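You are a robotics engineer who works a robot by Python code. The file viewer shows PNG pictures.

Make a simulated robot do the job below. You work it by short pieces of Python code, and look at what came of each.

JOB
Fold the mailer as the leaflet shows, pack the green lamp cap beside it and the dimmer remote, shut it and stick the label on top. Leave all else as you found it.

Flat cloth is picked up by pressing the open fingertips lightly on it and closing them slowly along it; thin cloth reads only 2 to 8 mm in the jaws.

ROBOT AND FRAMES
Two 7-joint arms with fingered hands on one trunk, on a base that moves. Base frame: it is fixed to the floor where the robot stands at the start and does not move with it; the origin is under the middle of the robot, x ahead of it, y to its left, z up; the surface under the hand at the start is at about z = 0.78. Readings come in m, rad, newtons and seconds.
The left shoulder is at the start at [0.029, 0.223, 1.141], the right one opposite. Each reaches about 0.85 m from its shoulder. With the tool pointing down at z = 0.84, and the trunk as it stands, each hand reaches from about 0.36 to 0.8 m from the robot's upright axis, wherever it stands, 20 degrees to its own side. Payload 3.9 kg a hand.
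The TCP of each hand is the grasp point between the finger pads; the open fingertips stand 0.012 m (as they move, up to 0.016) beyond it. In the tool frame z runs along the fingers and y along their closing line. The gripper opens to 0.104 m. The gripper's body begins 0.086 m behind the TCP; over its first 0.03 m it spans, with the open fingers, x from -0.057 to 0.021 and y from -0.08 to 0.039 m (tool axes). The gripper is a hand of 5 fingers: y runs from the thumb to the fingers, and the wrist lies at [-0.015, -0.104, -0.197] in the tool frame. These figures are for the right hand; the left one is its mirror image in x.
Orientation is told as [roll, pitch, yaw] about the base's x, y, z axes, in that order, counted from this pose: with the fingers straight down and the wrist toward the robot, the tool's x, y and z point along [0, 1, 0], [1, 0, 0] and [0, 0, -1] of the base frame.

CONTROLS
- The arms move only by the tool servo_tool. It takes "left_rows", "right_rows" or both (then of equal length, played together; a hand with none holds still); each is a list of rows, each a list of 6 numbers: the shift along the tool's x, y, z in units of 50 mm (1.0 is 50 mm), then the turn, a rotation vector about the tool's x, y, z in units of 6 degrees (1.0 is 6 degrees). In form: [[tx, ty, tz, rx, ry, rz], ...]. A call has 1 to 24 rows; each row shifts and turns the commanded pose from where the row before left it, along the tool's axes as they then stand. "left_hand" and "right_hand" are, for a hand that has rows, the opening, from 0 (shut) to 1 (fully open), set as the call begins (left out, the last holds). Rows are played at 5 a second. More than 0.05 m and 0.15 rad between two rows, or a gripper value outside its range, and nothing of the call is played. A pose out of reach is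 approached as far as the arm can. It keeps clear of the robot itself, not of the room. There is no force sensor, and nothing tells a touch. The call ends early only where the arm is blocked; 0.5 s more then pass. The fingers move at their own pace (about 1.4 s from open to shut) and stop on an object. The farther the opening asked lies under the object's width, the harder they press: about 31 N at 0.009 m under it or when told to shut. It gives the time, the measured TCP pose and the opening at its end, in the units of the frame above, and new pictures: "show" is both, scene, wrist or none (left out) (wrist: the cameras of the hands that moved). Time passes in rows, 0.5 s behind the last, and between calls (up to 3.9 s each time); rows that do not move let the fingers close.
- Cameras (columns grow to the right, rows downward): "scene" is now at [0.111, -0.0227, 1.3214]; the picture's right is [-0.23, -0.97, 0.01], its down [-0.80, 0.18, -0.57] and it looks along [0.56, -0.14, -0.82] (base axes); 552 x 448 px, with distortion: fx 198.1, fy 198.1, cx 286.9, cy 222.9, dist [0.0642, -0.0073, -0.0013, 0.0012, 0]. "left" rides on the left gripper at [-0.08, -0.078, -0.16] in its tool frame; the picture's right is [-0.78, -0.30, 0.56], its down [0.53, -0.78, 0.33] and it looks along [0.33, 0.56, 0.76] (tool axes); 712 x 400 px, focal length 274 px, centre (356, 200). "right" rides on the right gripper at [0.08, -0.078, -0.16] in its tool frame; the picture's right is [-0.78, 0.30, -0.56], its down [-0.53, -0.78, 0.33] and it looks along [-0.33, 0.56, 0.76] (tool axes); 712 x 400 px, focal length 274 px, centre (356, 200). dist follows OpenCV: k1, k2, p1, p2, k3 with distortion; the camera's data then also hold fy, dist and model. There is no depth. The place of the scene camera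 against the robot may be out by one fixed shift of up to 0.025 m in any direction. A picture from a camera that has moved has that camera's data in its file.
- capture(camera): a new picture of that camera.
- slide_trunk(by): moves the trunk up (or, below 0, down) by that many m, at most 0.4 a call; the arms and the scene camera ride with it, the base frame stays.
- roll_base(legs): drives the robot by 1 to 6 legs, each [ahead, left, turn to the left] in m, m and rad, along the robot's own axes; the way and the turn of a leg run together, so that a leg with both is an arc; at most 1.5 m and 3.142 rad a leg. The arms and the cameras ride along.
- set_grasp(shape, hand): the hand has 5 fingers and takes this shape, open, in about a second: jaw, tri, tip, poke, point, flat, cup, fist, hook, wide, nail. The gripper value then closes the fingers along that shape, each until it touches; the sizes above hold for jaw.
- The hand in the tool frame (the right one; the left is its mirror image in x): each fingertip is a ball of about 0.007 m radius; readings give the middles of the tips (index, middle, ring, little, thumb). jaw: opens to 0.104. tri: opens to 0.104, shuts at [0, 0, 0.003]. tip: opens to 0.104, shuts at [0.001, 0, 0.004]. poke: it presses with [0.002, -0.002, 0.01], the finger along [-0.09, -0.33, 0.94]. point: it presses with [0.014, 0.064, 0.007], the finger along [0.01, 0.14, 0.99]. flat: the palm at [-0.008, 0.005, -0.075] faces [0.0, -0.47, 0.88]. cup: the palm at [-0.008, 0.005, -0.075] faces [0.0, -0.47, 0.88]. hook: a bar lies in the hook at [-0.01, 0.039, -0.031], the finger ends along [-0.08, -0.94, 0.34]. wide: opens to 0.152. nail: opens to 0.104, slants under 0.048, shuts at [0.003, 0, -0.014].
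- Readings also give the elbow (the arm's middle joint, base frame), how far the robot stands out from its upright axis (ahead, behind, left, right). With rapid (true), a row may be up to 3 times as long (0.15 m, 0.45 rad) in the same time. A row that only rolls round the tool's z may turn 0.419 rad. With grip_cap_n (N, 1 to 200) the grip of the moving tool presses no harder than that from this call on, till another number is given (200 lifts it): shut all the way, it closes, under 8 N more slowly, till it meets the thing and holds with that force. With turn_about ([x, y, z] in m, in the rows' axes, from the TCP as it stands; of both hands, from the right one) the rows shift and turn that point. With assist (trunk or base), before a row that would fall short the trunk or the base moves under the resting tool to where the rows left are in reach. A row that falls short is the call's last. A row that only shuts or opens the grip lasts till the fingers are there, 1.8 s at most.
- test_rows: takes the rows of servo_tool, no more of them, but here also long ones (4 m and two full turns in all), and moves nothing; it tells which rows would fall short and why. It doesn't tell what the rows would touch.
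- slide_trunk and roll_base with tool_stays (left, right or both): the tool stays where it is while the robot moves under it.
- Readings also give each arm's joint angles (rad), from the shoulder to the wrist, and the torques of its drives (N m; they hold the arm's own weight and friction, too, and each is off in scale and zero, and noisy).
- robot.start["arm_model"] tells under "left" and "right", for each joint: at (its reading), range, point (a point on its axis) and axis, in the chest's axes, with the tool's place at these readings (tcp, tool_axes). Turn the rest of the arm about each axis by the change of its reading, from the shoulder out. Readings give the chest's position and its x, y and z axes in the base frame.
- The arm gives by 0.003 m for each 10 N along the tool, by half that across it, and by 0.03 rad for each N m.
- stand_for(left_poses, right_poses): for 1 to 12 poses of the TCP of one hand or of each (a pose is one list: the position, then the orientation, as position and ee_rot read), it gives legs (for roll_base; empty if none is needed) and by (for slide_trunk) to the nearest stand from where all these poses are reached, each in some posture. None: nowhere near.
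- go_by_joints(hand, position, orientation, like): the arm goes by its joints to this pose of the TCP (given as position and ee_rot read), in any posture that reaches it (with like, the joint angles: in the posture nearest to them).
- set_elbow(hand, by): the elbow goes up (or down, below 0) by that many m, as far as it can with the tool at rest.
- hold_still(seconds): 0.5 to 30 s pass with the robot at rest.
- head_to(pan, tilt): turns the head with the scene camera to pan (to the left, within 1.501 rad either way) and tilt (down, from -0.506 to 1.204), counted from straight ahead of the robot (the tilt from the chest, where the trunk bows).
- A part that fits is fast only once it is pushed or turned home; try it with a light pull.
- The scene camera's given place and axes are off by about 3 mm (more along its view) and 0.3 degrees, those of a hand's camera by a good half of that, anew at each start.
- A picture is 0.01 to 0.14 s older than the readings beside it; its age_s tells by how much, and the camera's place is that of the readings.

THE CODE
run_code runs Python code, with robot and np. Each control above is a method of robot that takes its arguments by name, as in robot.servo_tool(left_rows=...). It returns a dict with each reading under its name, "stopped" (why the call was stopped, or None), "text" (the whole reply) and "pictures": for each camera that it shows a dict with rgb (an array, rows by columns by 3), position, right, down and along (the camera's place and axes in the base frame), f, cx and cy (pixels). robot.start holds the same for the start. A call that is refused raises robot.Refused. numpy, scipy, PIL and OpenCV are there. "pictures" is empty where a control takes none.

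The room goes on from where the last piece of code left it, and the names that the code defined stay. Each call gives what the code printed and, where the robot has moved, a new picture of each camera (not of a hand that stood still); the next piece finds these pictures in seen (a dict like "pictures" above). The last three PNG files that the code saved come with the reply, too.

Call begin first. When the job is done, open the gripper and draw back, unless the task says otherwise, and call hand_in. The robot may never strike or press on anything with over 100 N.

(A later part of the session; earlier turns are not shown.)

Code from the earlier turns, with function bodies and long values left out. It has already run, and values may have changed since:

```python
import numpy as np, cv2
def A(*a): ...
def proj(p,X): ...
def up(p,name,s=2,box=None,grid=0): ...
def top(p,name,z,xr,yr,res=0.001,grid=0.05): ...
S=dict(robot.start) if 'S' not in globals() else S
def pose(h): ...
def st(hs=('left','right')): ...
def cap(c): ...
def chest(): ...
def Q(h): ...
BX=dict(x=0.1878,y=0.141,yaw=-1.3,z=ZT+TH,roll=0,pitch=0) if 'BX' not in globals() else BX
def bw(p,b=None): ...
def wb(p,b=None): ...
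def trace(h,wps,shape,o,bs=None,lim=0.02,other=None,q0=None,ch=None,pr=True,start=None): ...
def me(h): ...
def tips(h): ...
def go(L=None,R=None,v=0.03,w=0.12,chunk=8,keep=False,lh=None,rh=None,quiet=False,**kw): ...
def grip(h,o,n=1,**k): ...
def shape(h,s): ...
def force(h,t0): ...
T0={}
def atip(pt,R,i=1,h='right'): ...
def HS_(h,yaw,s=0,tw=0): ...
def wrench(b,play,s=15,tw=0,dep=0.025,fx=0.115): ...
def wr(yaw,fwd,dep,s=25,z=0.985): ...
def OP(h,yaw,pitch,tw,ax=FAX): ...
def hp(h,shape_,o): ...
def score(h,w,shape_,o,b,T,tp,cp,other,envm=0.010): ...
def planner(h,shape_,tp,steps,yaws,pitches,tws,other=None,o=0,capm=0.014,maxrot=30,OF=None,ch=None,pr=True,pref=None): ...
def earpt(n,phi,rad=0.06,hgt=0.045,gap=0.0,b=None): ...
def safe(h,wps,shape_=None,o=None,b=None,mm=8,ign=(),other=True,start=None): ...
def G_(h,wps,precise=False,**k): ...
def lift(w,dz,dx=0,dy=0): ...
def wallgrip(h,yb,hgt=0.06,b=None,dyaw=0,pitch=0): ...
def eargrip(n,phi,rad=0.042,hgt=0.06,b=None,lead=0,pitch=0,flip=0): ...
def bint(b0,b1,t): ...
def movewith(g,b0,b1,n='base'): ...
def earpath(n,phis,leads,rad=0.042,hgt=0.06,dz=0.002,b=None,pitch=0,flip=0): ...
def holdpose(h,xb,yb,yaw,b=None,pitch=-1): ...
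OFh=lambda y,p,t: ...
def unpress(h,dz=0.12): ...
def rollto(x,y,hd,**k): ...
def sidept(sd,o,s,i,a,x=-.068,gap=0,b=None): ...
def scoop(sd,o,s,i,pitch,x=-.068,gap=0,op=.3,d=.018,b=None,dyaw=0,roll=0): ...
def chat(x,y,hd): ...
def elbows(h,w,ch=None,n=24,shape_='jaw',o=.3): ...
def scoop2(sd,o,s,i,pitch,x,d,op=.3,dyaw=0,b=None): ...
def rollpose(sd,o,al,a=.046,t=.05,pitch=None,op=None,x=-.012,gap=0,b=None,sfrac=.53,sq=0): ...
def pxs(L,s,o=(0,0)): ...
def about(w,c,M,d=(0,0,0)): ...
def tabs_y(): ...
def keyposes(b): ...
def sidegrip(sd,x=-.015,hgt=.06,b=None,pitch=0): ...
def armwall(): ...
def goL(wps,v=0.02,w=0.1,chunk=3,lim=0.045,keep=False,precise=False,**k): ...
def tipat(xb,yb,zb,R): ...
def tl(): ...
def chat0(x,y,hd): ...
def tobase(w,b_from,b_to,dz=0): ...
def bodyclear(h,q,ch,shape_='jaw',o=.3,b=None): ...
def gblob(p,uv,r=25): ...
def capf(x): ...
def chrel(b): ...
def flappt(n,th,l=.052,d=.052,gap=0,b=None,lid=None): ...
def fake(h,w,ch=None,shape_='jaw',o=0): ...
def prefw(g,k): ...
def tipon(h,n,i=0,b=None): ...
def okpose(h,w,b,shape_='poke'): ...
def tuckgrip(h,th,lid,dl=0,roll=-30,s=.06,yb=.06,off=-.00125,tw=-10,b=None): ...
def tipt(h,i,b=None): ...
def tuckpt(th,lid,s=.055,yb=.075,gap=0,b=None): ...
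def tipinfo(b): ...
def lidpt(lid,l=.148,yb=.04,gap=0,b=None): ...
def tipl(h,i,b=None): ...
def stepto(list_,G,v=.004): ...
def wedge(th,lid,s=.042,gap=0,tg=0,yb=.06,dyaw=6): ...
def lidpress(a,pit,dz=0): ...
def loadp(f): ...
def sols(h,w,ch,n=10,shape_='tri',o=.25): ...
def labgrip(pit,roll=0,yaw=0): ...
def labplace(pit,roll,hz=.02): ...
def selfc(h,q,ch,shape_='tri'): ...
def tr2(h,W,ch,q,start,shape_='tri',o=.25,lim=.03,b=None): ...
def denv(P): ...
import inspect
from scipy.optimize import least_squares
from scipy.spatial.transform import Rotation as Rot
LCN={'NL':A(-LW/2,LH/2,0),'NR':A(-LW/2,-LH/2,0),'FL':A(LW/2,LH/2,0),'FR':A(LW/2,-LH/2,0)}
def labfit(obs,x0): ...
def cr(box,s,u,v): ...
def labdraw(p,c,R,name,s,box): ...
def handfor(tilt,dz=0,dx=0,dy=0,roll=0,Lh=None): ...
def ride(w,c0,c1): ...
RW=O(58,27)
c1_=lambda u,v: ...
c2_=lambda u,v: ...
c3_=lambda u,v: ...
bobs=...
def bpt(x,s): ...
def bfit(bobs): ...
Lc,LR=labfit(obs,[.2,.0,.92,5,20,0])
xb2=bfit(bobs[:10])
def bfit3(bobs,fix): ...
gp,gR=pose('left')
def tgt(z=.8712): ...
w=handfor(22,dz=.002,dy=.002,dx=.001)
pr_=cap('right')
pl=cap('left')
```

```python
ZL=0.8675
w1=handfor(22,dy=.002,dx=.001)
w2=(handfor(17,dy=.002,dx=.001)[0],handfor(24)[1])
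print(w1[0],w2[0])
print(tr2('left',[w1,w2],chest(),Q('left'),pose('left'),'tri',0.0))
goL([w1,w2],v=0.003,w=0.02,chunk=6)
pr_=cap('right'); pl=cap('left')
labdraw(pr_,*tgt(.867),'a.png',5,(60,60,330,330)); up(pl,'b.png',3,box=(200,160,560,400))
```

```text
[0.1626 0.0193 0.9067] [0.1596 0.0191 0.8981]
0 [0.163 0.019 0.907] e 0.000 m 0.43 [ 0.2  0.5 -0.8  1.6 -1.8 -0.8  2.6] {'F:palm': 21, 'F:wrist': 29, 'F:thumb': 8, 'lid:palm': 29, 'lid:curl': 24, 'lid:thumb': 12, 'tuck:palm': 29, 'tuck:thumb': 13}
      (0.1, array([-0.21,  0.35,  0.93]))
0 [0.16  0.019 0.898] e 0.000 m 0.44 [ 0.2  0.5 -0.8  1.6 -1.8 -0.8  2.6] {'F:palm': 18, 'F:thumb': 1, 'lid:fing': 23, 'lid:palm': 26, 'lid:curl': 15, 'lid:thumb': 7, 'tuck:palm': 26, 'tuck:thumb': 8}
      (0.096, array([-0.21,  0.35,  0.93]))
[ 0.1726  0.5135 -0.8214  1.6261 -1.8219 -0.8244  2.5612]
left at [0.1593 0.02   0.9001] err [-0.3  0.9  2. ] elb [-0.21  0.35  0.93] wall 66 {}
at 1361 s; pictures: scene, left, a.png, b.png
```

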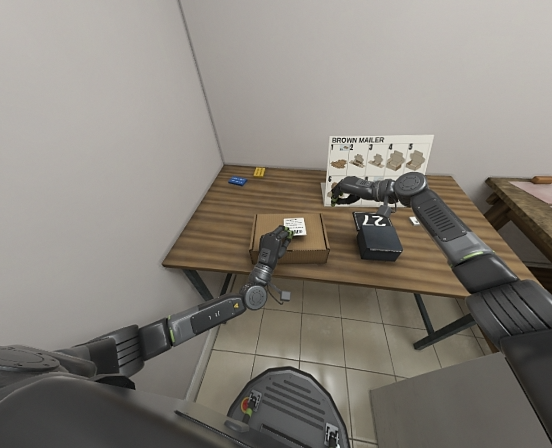

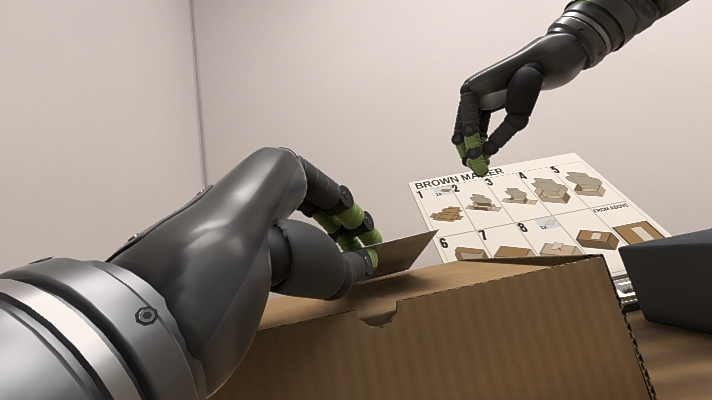

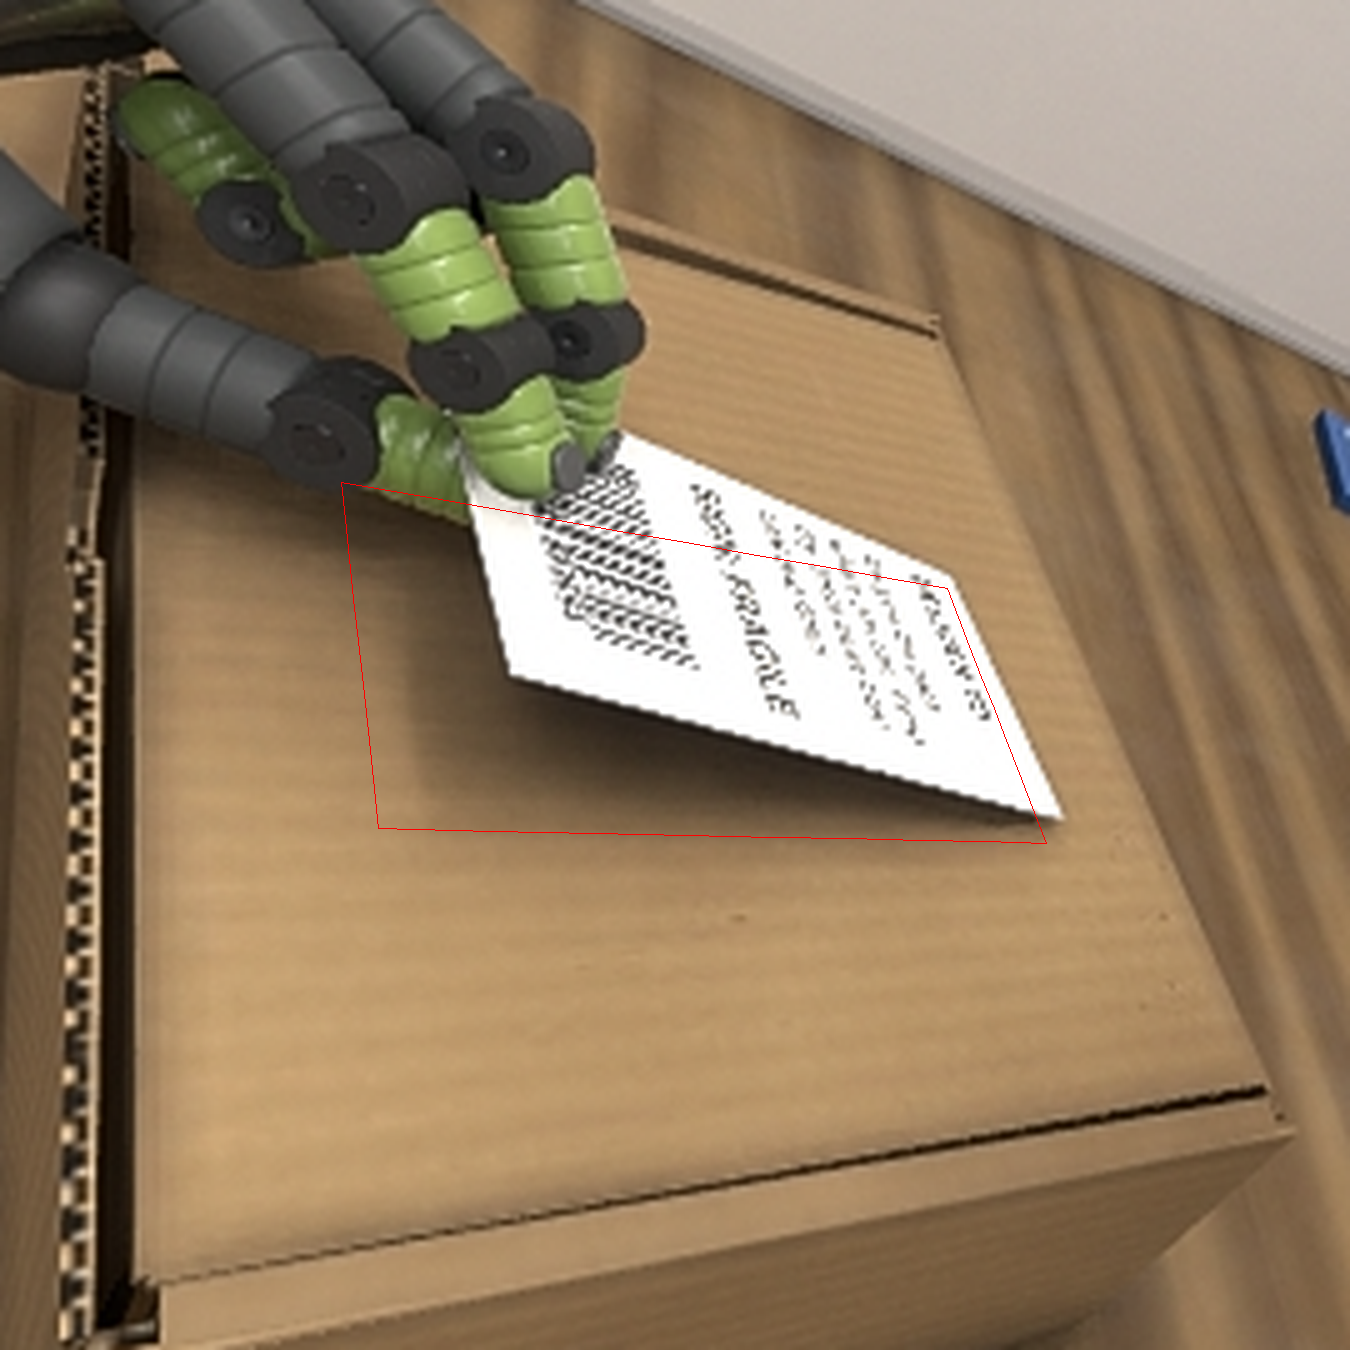

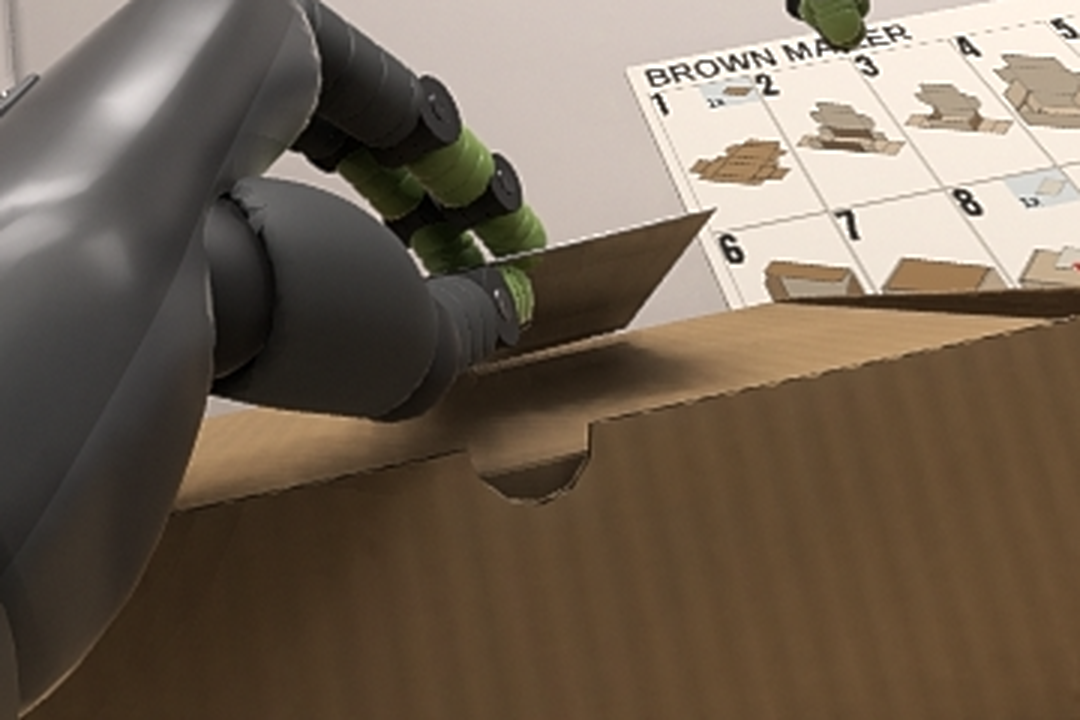

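```python
c1_=lambda u,v:cr((60,60),5,u,v); c3_=lambda u,v:cr((200,160),3,u,v)
obs=[(pr_,'NR',c1_(511,674)),(pr_,'FR',c1_(1063,820)),(pr_,'FL',c1_(951,577)),(pl,'NR',c3_(714,209)),(pl,'FR',c3_(625,328))]
Lc,LR=labfit(obs,[.2,.0,.89,5,17,0])
print({k:(wb(Lc+LR@v)+A(0,0,.783)).round(4) for k,v in LCN.items()})
print('tips in label',((tips('left')-Lc)@LR).round(4))
up(pl,'b.png',10,box=(340,220,450,300))
up(pr_,'a.png',12,box=(215,160,295,240))
```

```text
fit [0.2073 0.0084 0.8858] [ 5.6 15.1 -4. ] res [ 0.2 -2.3  1.3 -1.3  0.   0.   1.9  0.9  0.8  1.5]
{'NL': array([-0.0523,  0.0208,  0.8982]), 'NR': array([-0.0504, -0.0556,  0.9034]), 'FL': array([0.059 , 0.0214, 0.8683]), 'FR': array([ 0.0608, -0.055 ,  0.8735])}
tips in label [[-0.0502  0.0075  0.0073]
 [-0.0401  0.0231  0.0073]
 [-0.0898  0.0736  0.0027]
 [-0.0859  0.0859 -0.0005]
 [-0.0468  0.0168 -0.0035]]
at 1361 s; pictures: b.png, a.png
```

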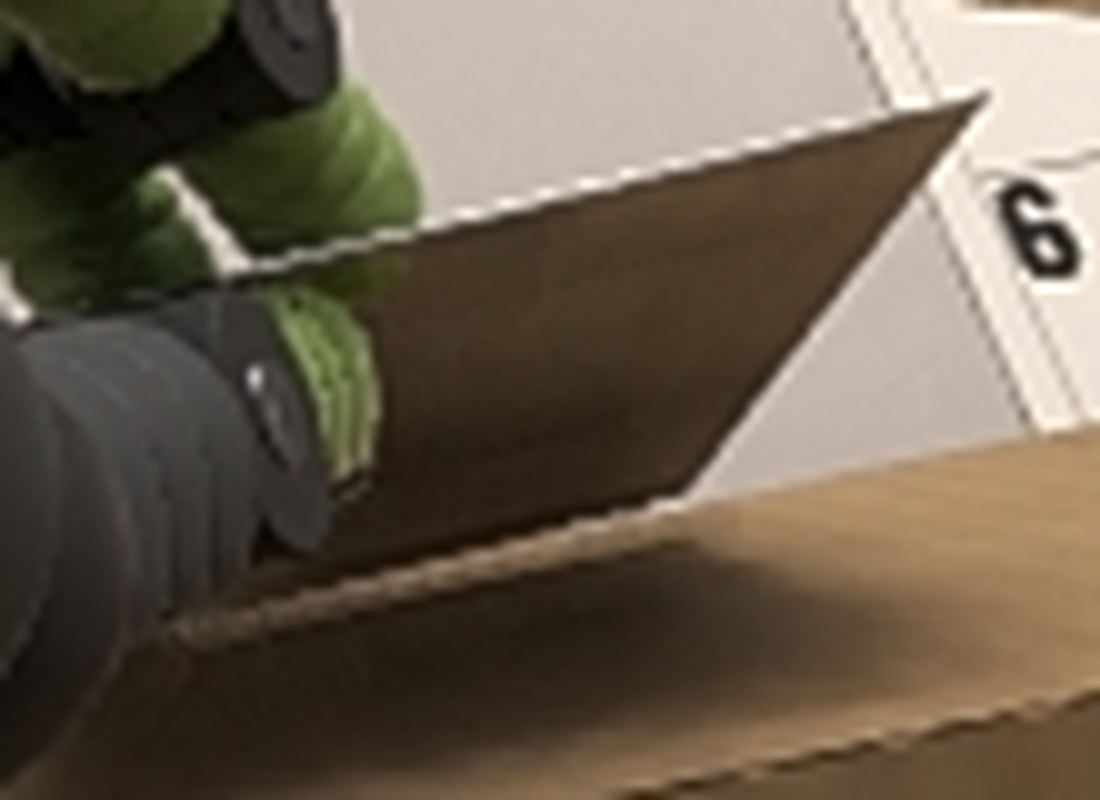

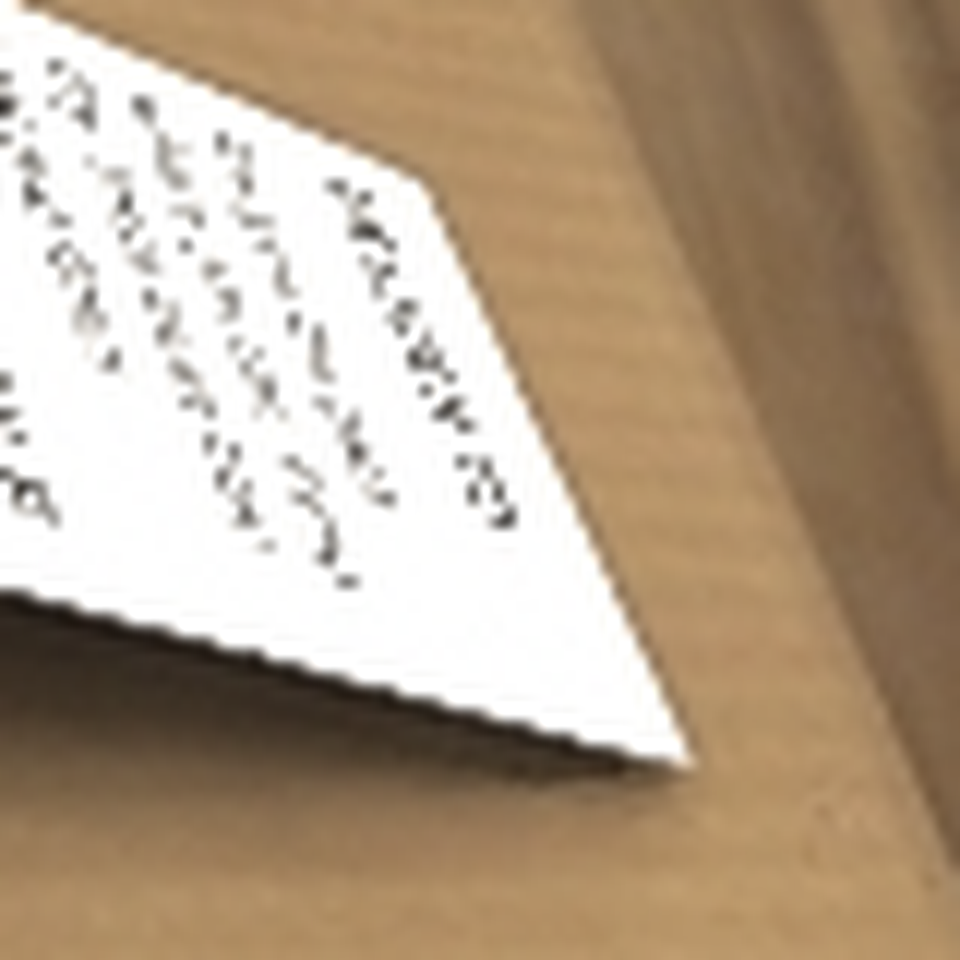

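```python
gp,gR=pose('left')
ax=LR[:,0]; Rr=Rot.from_rotvec(np.radians(4)*ax).as_matrix()
Rb=Rot.from_euler('Z',BX['yaw'],degrees=True).as_matrix()
w3=(gp+Rb@A(-.0015,-.002,-.0005),Rr@gR)
goL([w3],v=0.002,w=0.02,chunk=6)
rp,rR=pose('right'); TT=(tips('right')-rp)@rR; print(TT.round(4))
def rth(x,y,z,R=RW):
    p=bw((x,y,0)).copy(); p[2]=z; return (p-R@TT[4],R)
W=[rth(.047,-.012,.93),rth(.047,-.012,.892)]
print(trace('right',W+[rth(.047,-.012,.876)],'jaw',.0,other=me('left'),lim=.05))
print((rth(.047,-.012,.876)[0]+TT@RW.T).round(4))
```

```text
left at [0.1577 0.0162 0.8986] err [-0.3 -1.7 -1. ] elb [-0.21  0.36  0.93] wall 60 {}
[[ 0.0041  0.0014  0.0026]
 [-0.012   0.0008  0.0029]
 [-0.0271  0.0041  0.0012]
 [-0.043   0.0055 -0.0121]
 [-0.0037  0.0096 -0.0034]]
0 [0.243 0.013 0.923] e 0.000 m 0.44 [ 1.1  0.  -1.   0.9  1.6 -0.7 -0.9] {'lid:thumb': 38, 'lid:fing': 43}
1 [0.243 0.013 0.885] e 0.000 m 0.40 [ 1.  -0.  -1.   0.8  1.7 -0.7 -1.1] {'B:fing': 24, 'lid:fing': 5, 'lid:thumb': 0, 'B:thumb': 49, 'other:thumb': 48}
2 [0.243 0.013 0.869] e 0.000 m 0.37 [ 1.  -0.  -1.   0.7  1.7 -0.7 -1.1] {'B:fing': 16, 'B:thumb': 47, 'lid:fing': -8, 'lid:thumb': -9, 'other:thumb': 47}
[ 0.9925 -0.0282 -0.9782  0.7294  1.7179 -0.6913 -1.1444]
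[[ 0.2404  0.0176  0.8669]
 [ 0.2538  0.0088  0.8664]
 [ 0.2678  0.0026  0.8694]
 [ 0.2787 -0.0099  0.8819]
 [ 0.2494  0.0174  0.876 ]]
at 1362 s; pictures: scene, left
```

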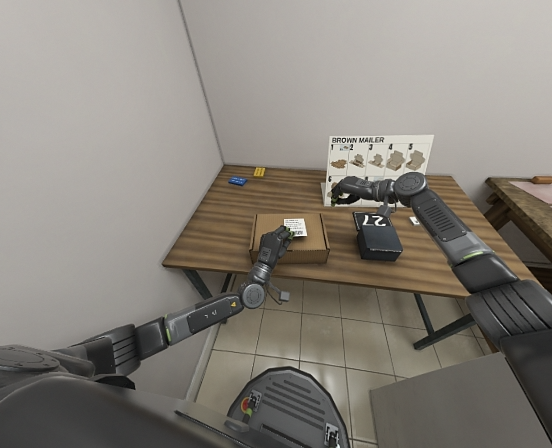

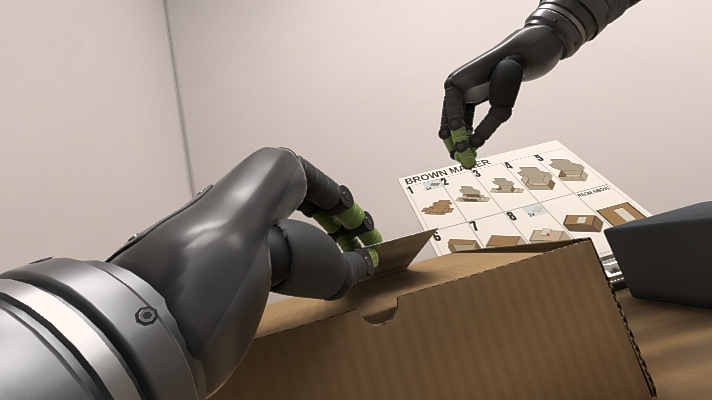

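```python
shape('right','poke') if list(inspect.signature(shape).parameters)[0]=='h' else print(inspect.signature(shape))
rp,rR=pose('right'); TT=(tips('right')-rp)@rR; print(TT.round(4)); st()
pr_=cap('right'); pl=cap('left')
labdraw(pr_,*tgt(.867),'a.png',5,(60,60,330,330)); up(pl,'b.png',3,box=(200,100,560,400))
```

```text
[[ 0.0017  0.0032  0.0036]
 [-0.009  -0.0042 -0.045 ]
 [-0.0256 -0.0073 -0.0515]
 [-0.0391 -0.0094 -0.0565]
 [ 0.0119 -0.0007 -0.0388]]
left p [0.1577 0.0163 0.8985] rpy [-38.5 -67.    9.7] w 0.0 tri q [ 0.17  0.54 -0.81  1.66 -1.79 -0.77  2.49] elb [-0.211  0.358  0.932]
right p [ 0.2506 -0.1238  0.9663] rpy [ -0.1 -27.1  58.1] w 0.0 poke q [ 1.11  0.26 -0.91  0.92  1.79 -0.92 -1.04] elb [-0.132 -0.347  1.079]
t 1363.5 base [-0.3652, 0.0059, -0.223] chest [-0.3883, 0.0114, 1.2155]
at 1363 s; pictures: scene, a.png, b.png
```

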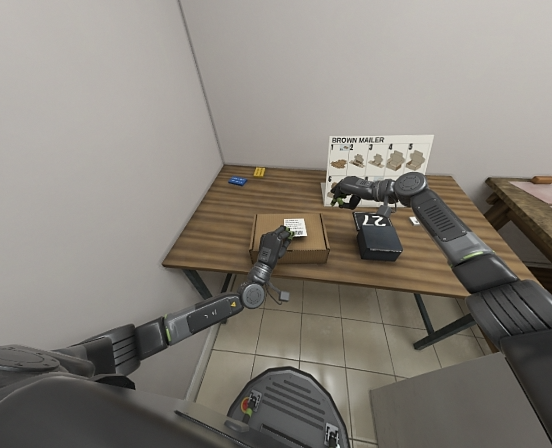

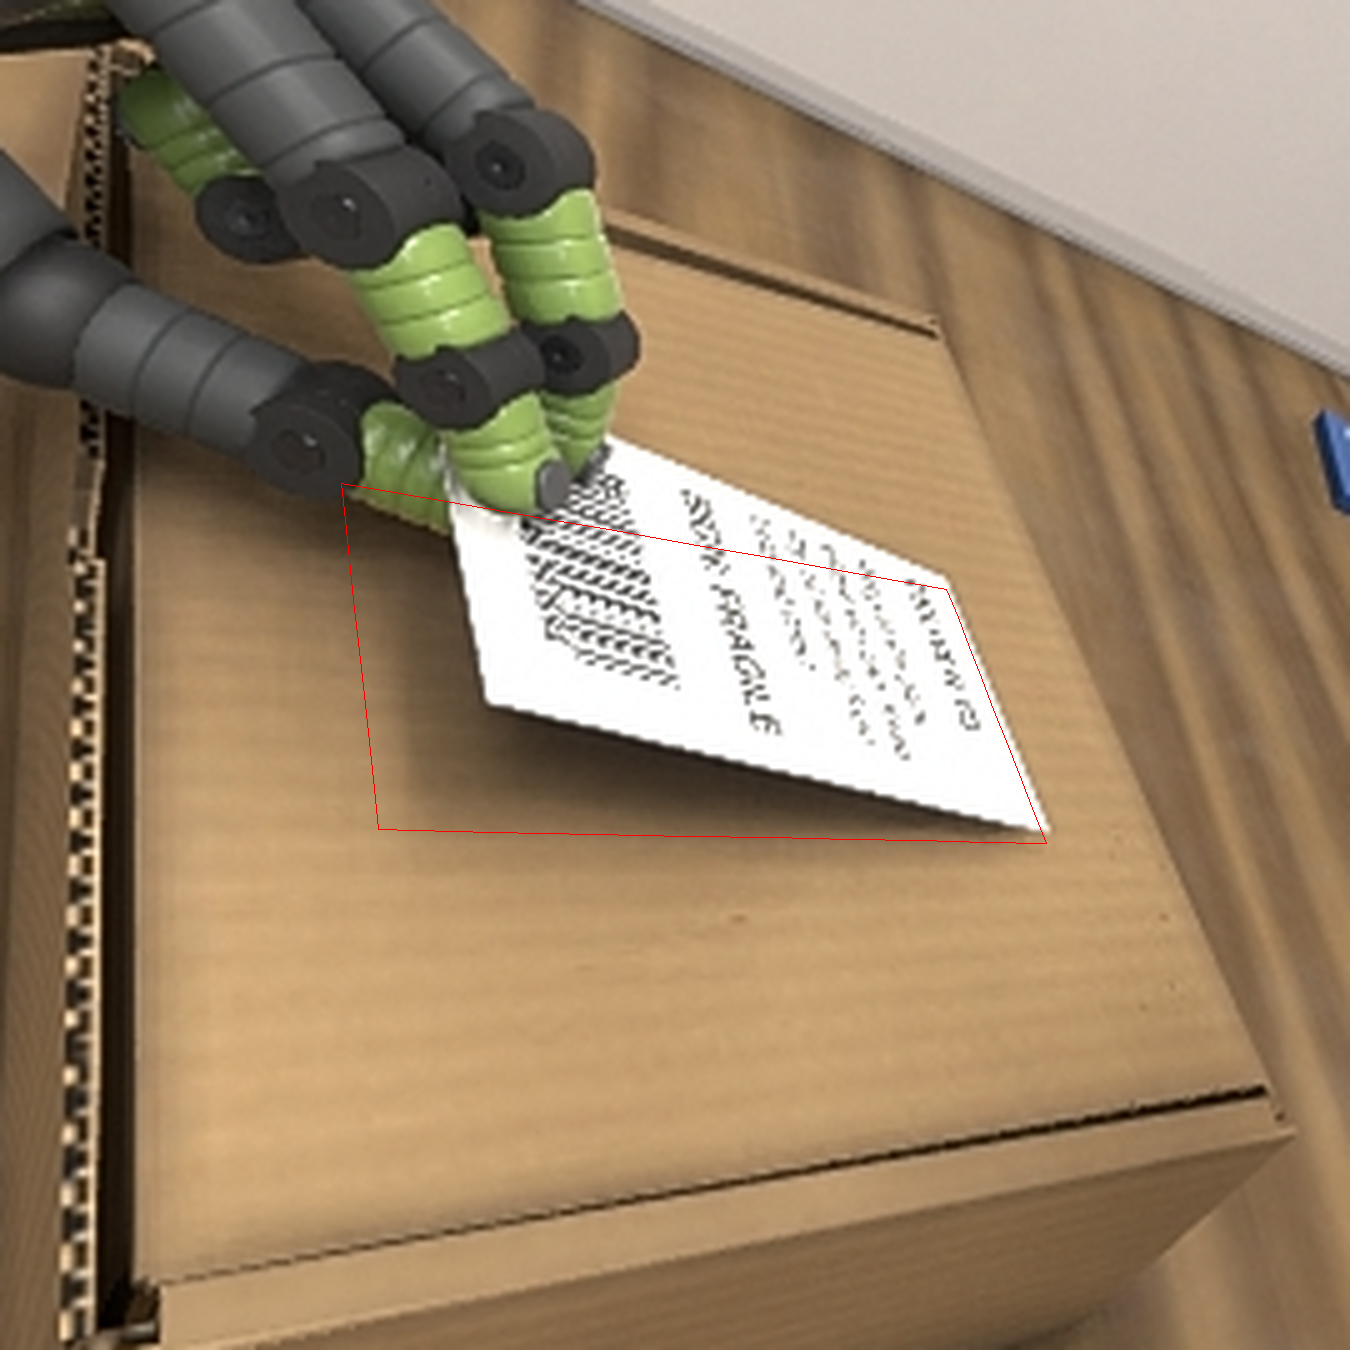

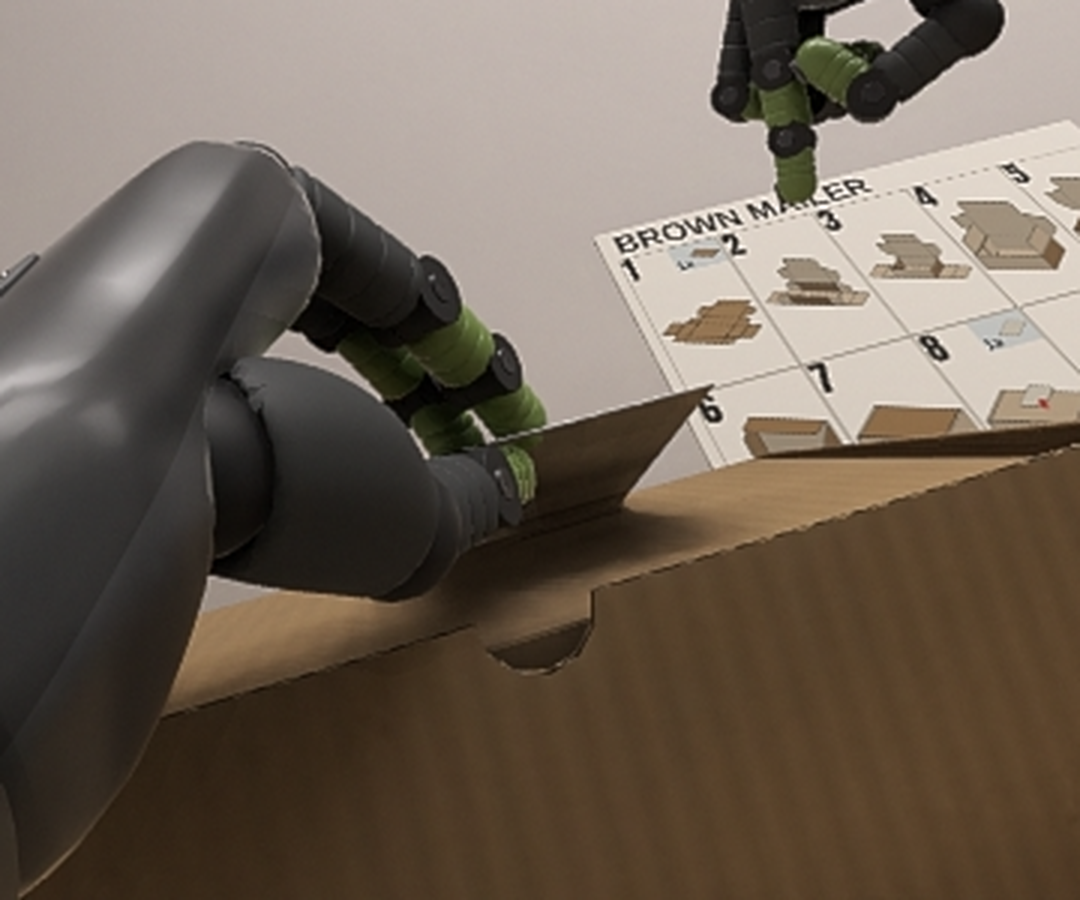

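```python
def rix(x,y,z,R=RW):
    p=bw((x,y,0)).copy(); p[2]=z; return (p-R@TT[0],R)
W=[rix(.047,-.05,.94),rix(.047,-.011,.905),rix(.047,-.011,.884)]
try: print(trace('right',W,'poke',1.0,other=me('left'),lim=.05))
except Exception as e: print('trace',e); print(trace('right',W,'tip',0.0,other=me('left'),lim=.05))
go(R=W[:2],v=0.025); go(R=W[2:],v=0.006); go(R=W[2:])
print(wb(tips('right')[0])+A(0,0,.783))
pr_=cap('right'); pl=cap('left')
labdraw(pr_,*tgt(.867),'a.png',3,(60,20,460,400)); up(pl,'b.png',4,box=(280,130,520,340))
```

```text
0 [ 0.252 -0.025  0.942] e 0.000 m 0.49 [ 1.1  0.1 -1.   0.9  1.7 -0.8 -1. ] {}
1 [0.248 0.014 0.907] e 0.000 m 0.40 [ 1.   0.  -1.   0.8  1.7 -0.7 -1. ] {'lid:fing': 26, 'lid:thumb': 38, 'B:fing': 48}
2 [0.248 0.014 0.886] e 0.000 m 0.37 [ 1.  -0.  -1.   0.7  1.7 -0.7 -1.1] {'B:fing': 38, 'B:curl': 36, 'lid:fing': 5, 'lid:curl': 31, 'lid:thumb': 17}
[ 1.0241 -0.028  -0.9841  0.7349  1.7109 -0.703  -1.1057]
right at [0.2486 0.0119 0.9063] err [ 0.2 -1.8 -0.5] [-0.1  0.   0. ] w 0.0 elb [-0.12 -0.26  1.06] 
right at [0.2492 0.0134 0.8863] err [ 0.8 -0.3  0.5] [ 0. -0. -0.] w 0.0 elb [-0.12 -0.25  1.05] 
right at [0.2468 0.0135 0.8855] err [-1.6 -0.2 -0.3] [ 0.1  0.  -0. ] w 0.0 elb [-0.12 -0.26  1.05] 
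[ 0.0435 -0.0132  0.8828]
at 1368 s; pictures: scene, right, a.png, b.png
```

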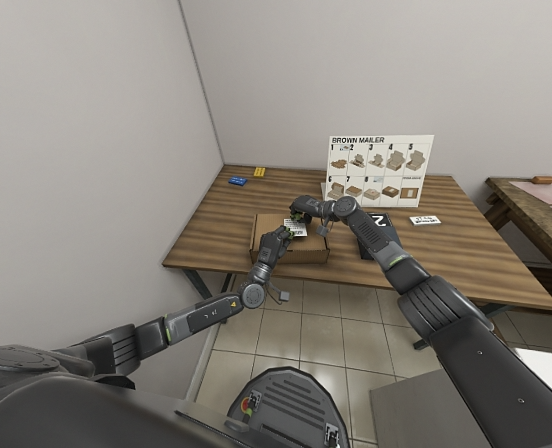

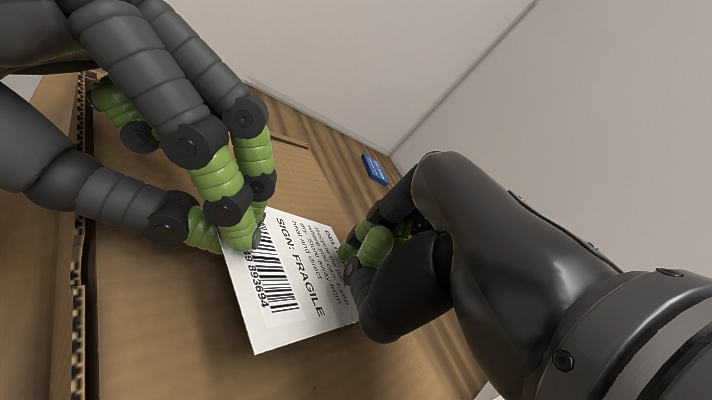

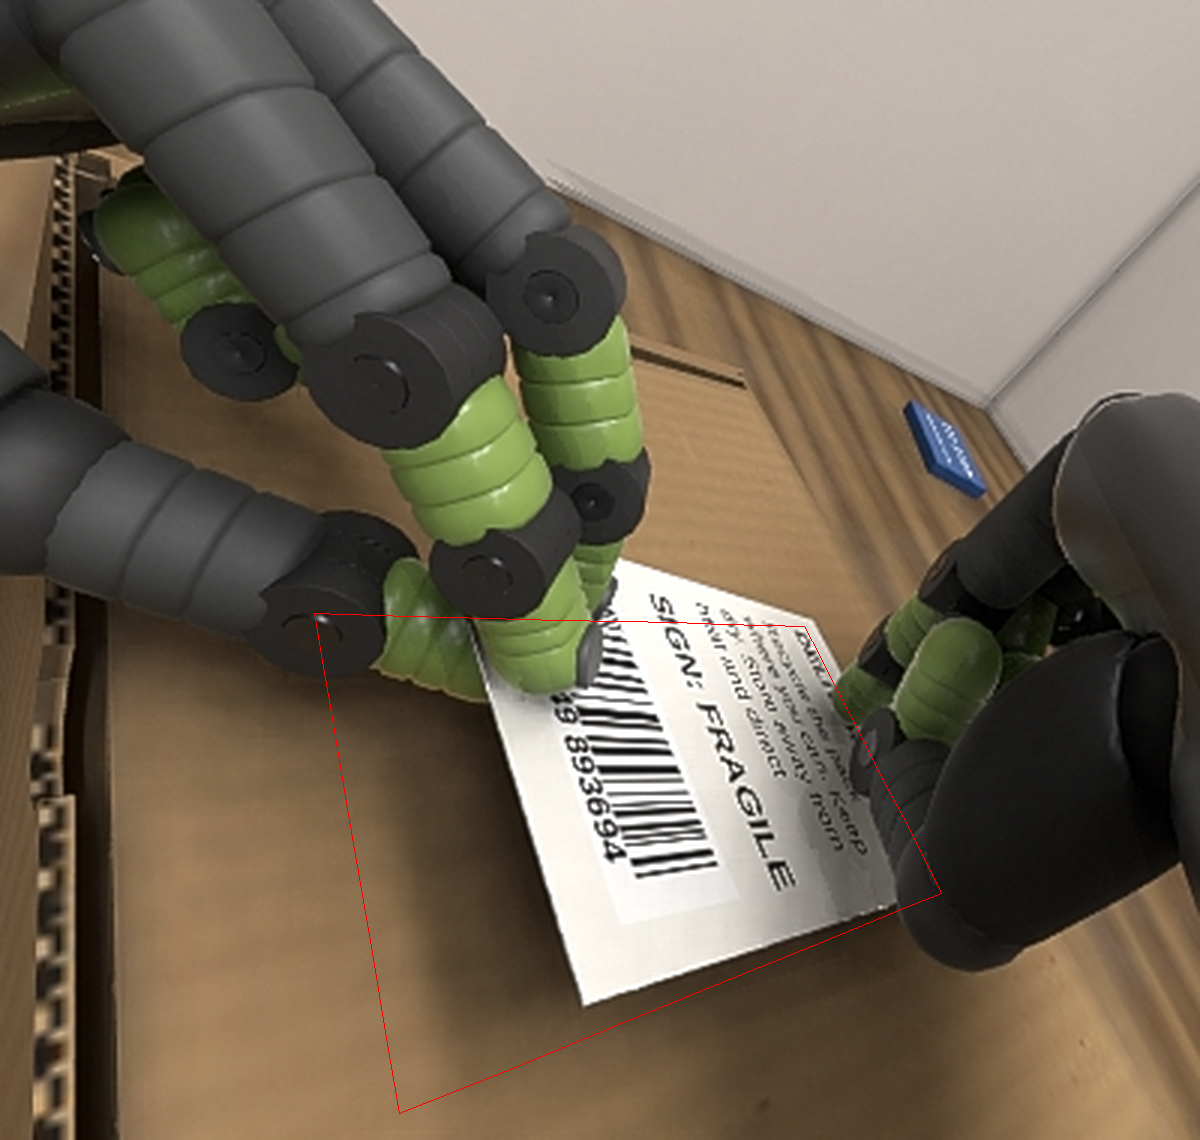

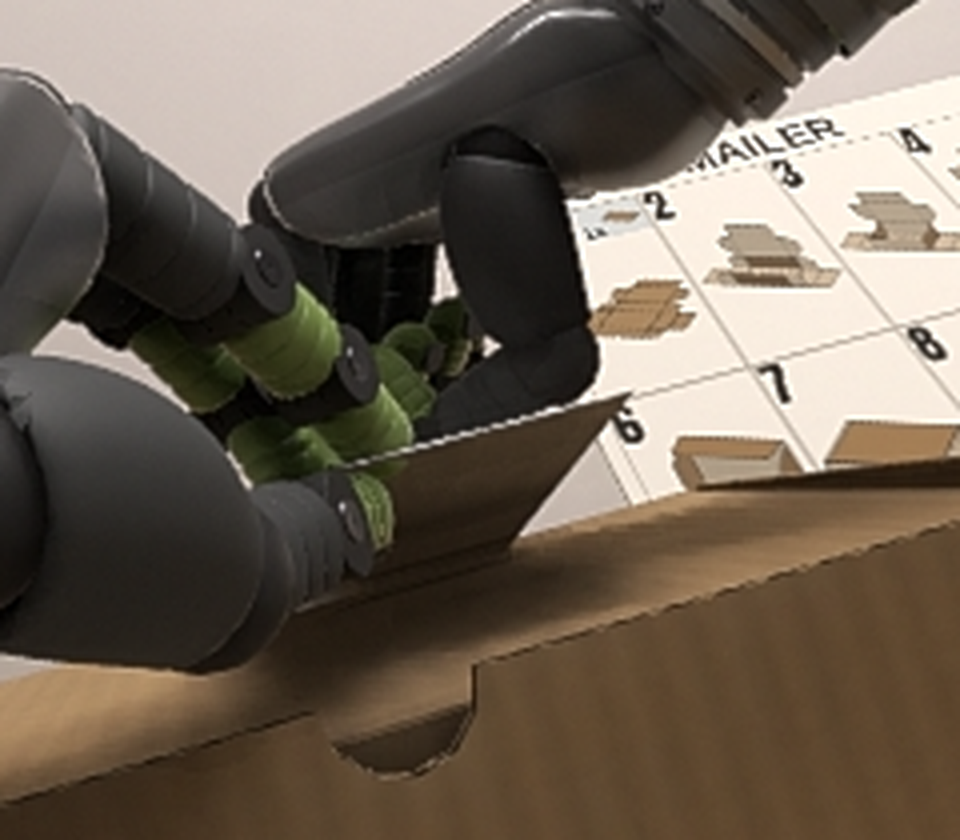

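```python
tk=[k for k in S if 'torq' in k]; print(tk, type(T0), np.round(T0['right'],1) if 'right' in T0 else '')
tkr=[k for k in tk if 'right' in k][0]; tkl=[k for k in tk if 'left' in k][0]
T0['right']=np.array(S[tkr]); T0['left']=np.array(S[tkl])
def rep(h='right'):
    p,R=pose(h); print('   tip',(wb(tips(h)[0])+A(0,0,.783)).round(4),'in tool',((tips(h)[0]-p)@R*1000).round(1),'F',np.round(force(h,T0[h]),1))
rep()
for z in (.881,.879,.877):
    go(R=[rix(.048,-.011,z)],v=0.002,quiet=True); rep()
pr_=cap('right'); pl=cap('left')
labdraw(pr_,*tgt(.867),'a.png',4,(160,150,420,400)); up(pl,'b.png',4,box=(280,130,520,340))
```

```text
['left_joint torques', 'right_joint torques'] <class 'dict'> [13.  -3.8  5.4  3.8 -0.9  0.3  0. ]
   tip [ 0.0435 -0.0132  0.8828] in tool [1.9 0.2 3.1] F [-0. -0. -0.]
   tip [ 0.0477 -0.0124  0.8809] in tool [1.9 0.2 3.1] F [ 0.4 -0.3 -0.1]
   tip [ 0.0467 -0.0117  0.8802] in tool [1.7 2.9 4.1] F [ 0.9 -0.2  3.2]
   tip [ 0.0459 -0.0133  0.878 ] in tool [ 1.7 -0.2  3.2] F [ 1.5 -0.2  7.4]
at 1371 s; pictures: scene, right, a.png, b.png
```

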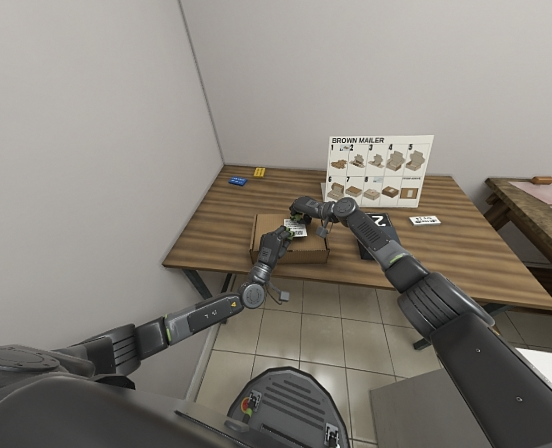

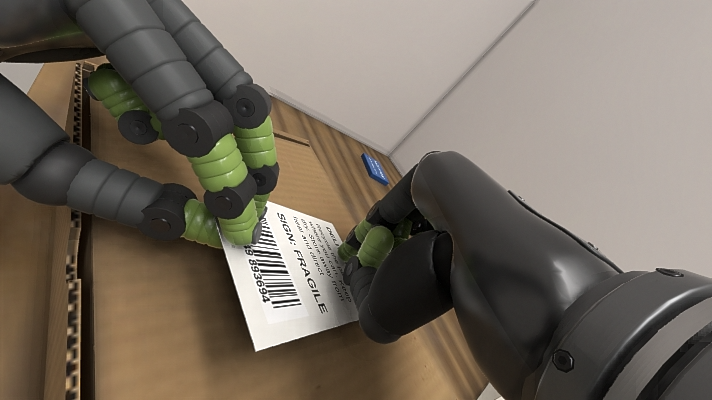

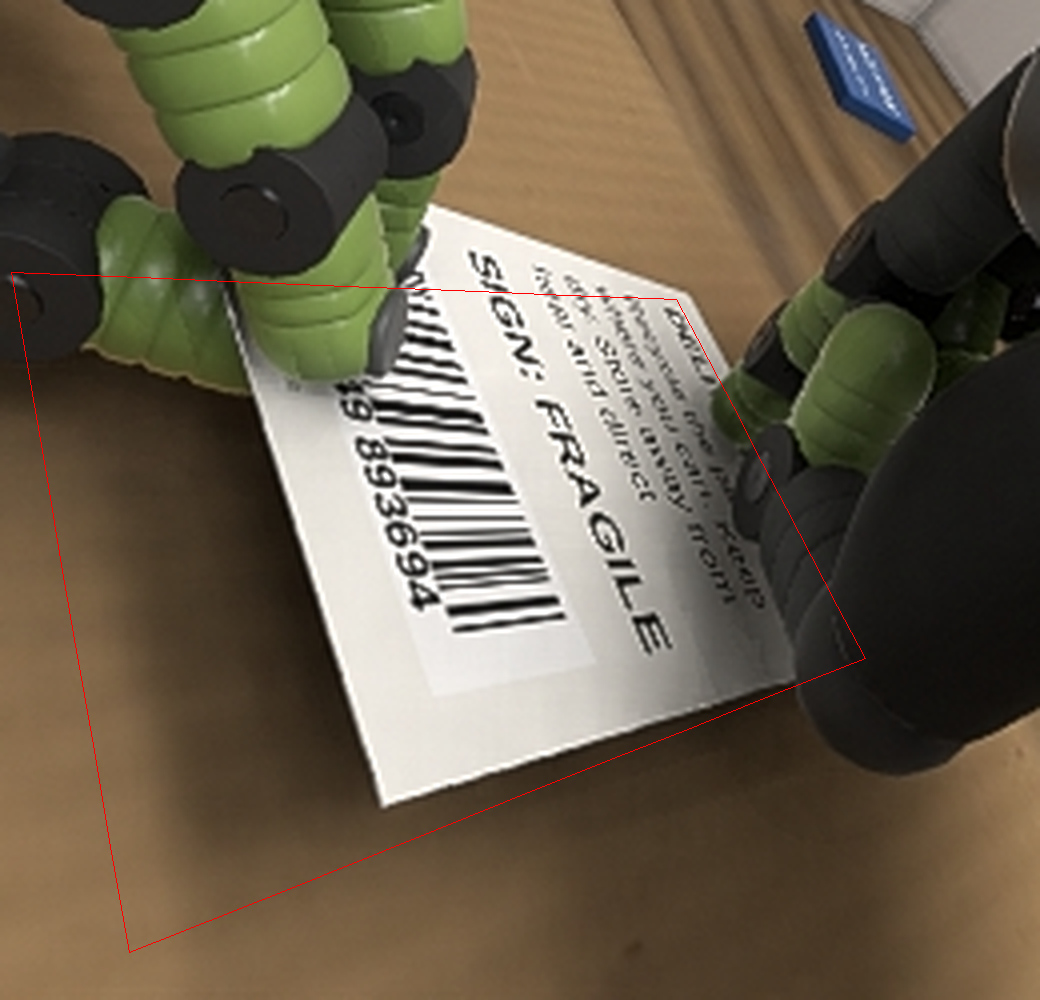

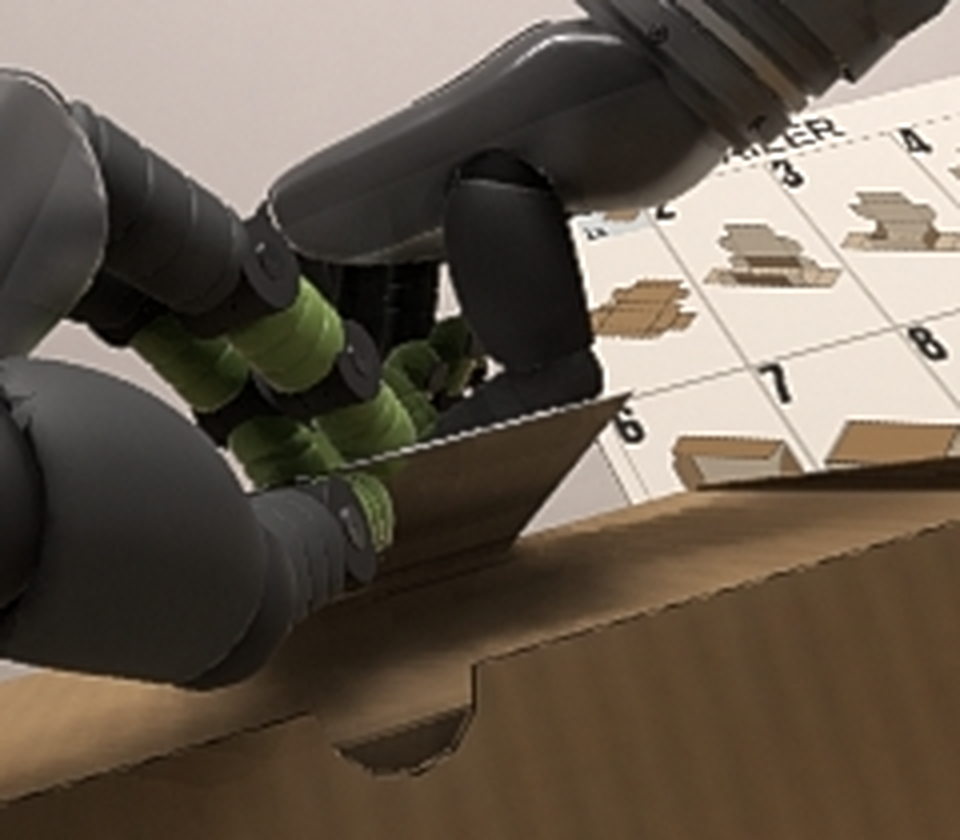

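```python
print('left tips',tips('left')[[0,1,4]].round(4))
go(R=[rix(.048,-.011,.8755)],v=0.002,quiet=True); rep()
print('left tips',tips('left')[[0,1,4]].round(4))
pl=cap('left'); up(pl,'c.png',4,box=(280,130,520,340))
grip('left',0.10,3)
print('left tips',tips('left')[[0,1,4]].round(4)); rep()
pr_=cap('right'); pl=cap('left')
labdraw(pr_,*tgt(.867),'a.png',3,(60,20,460,400)); up(pl,'b.png',4,box=(280,130,520,340))
```

```text
left tips [[0.1571 0.0094 0.9021]
 [0.1664 0.0254 0.9   ]
 [0.1568 0.0165 0.8912]]
   tip [ 0.0463 -0.0127  0.8782] in tool [1.6 0.8 3.2] F [ 1.3  0.4 14.1]
left tips [[0.1569 0.0093 0.9021]
 [0.1661 0.0253 0.9   ]
 [0.1566 0.0164 0.8912]]
left tips [[0.159  0.0075 0.9085]
 [0.167  0.0244 0.9044]
 [0.1542 0.0162 0.8868]]
   tip [ 0.0445 -0.0109  0.8779] in tool [1.6 0.8 3.2] F [ 1.   0.5 13.2]
at 1373 s; pictures: scene, left, c.png, a.png, b.png
```

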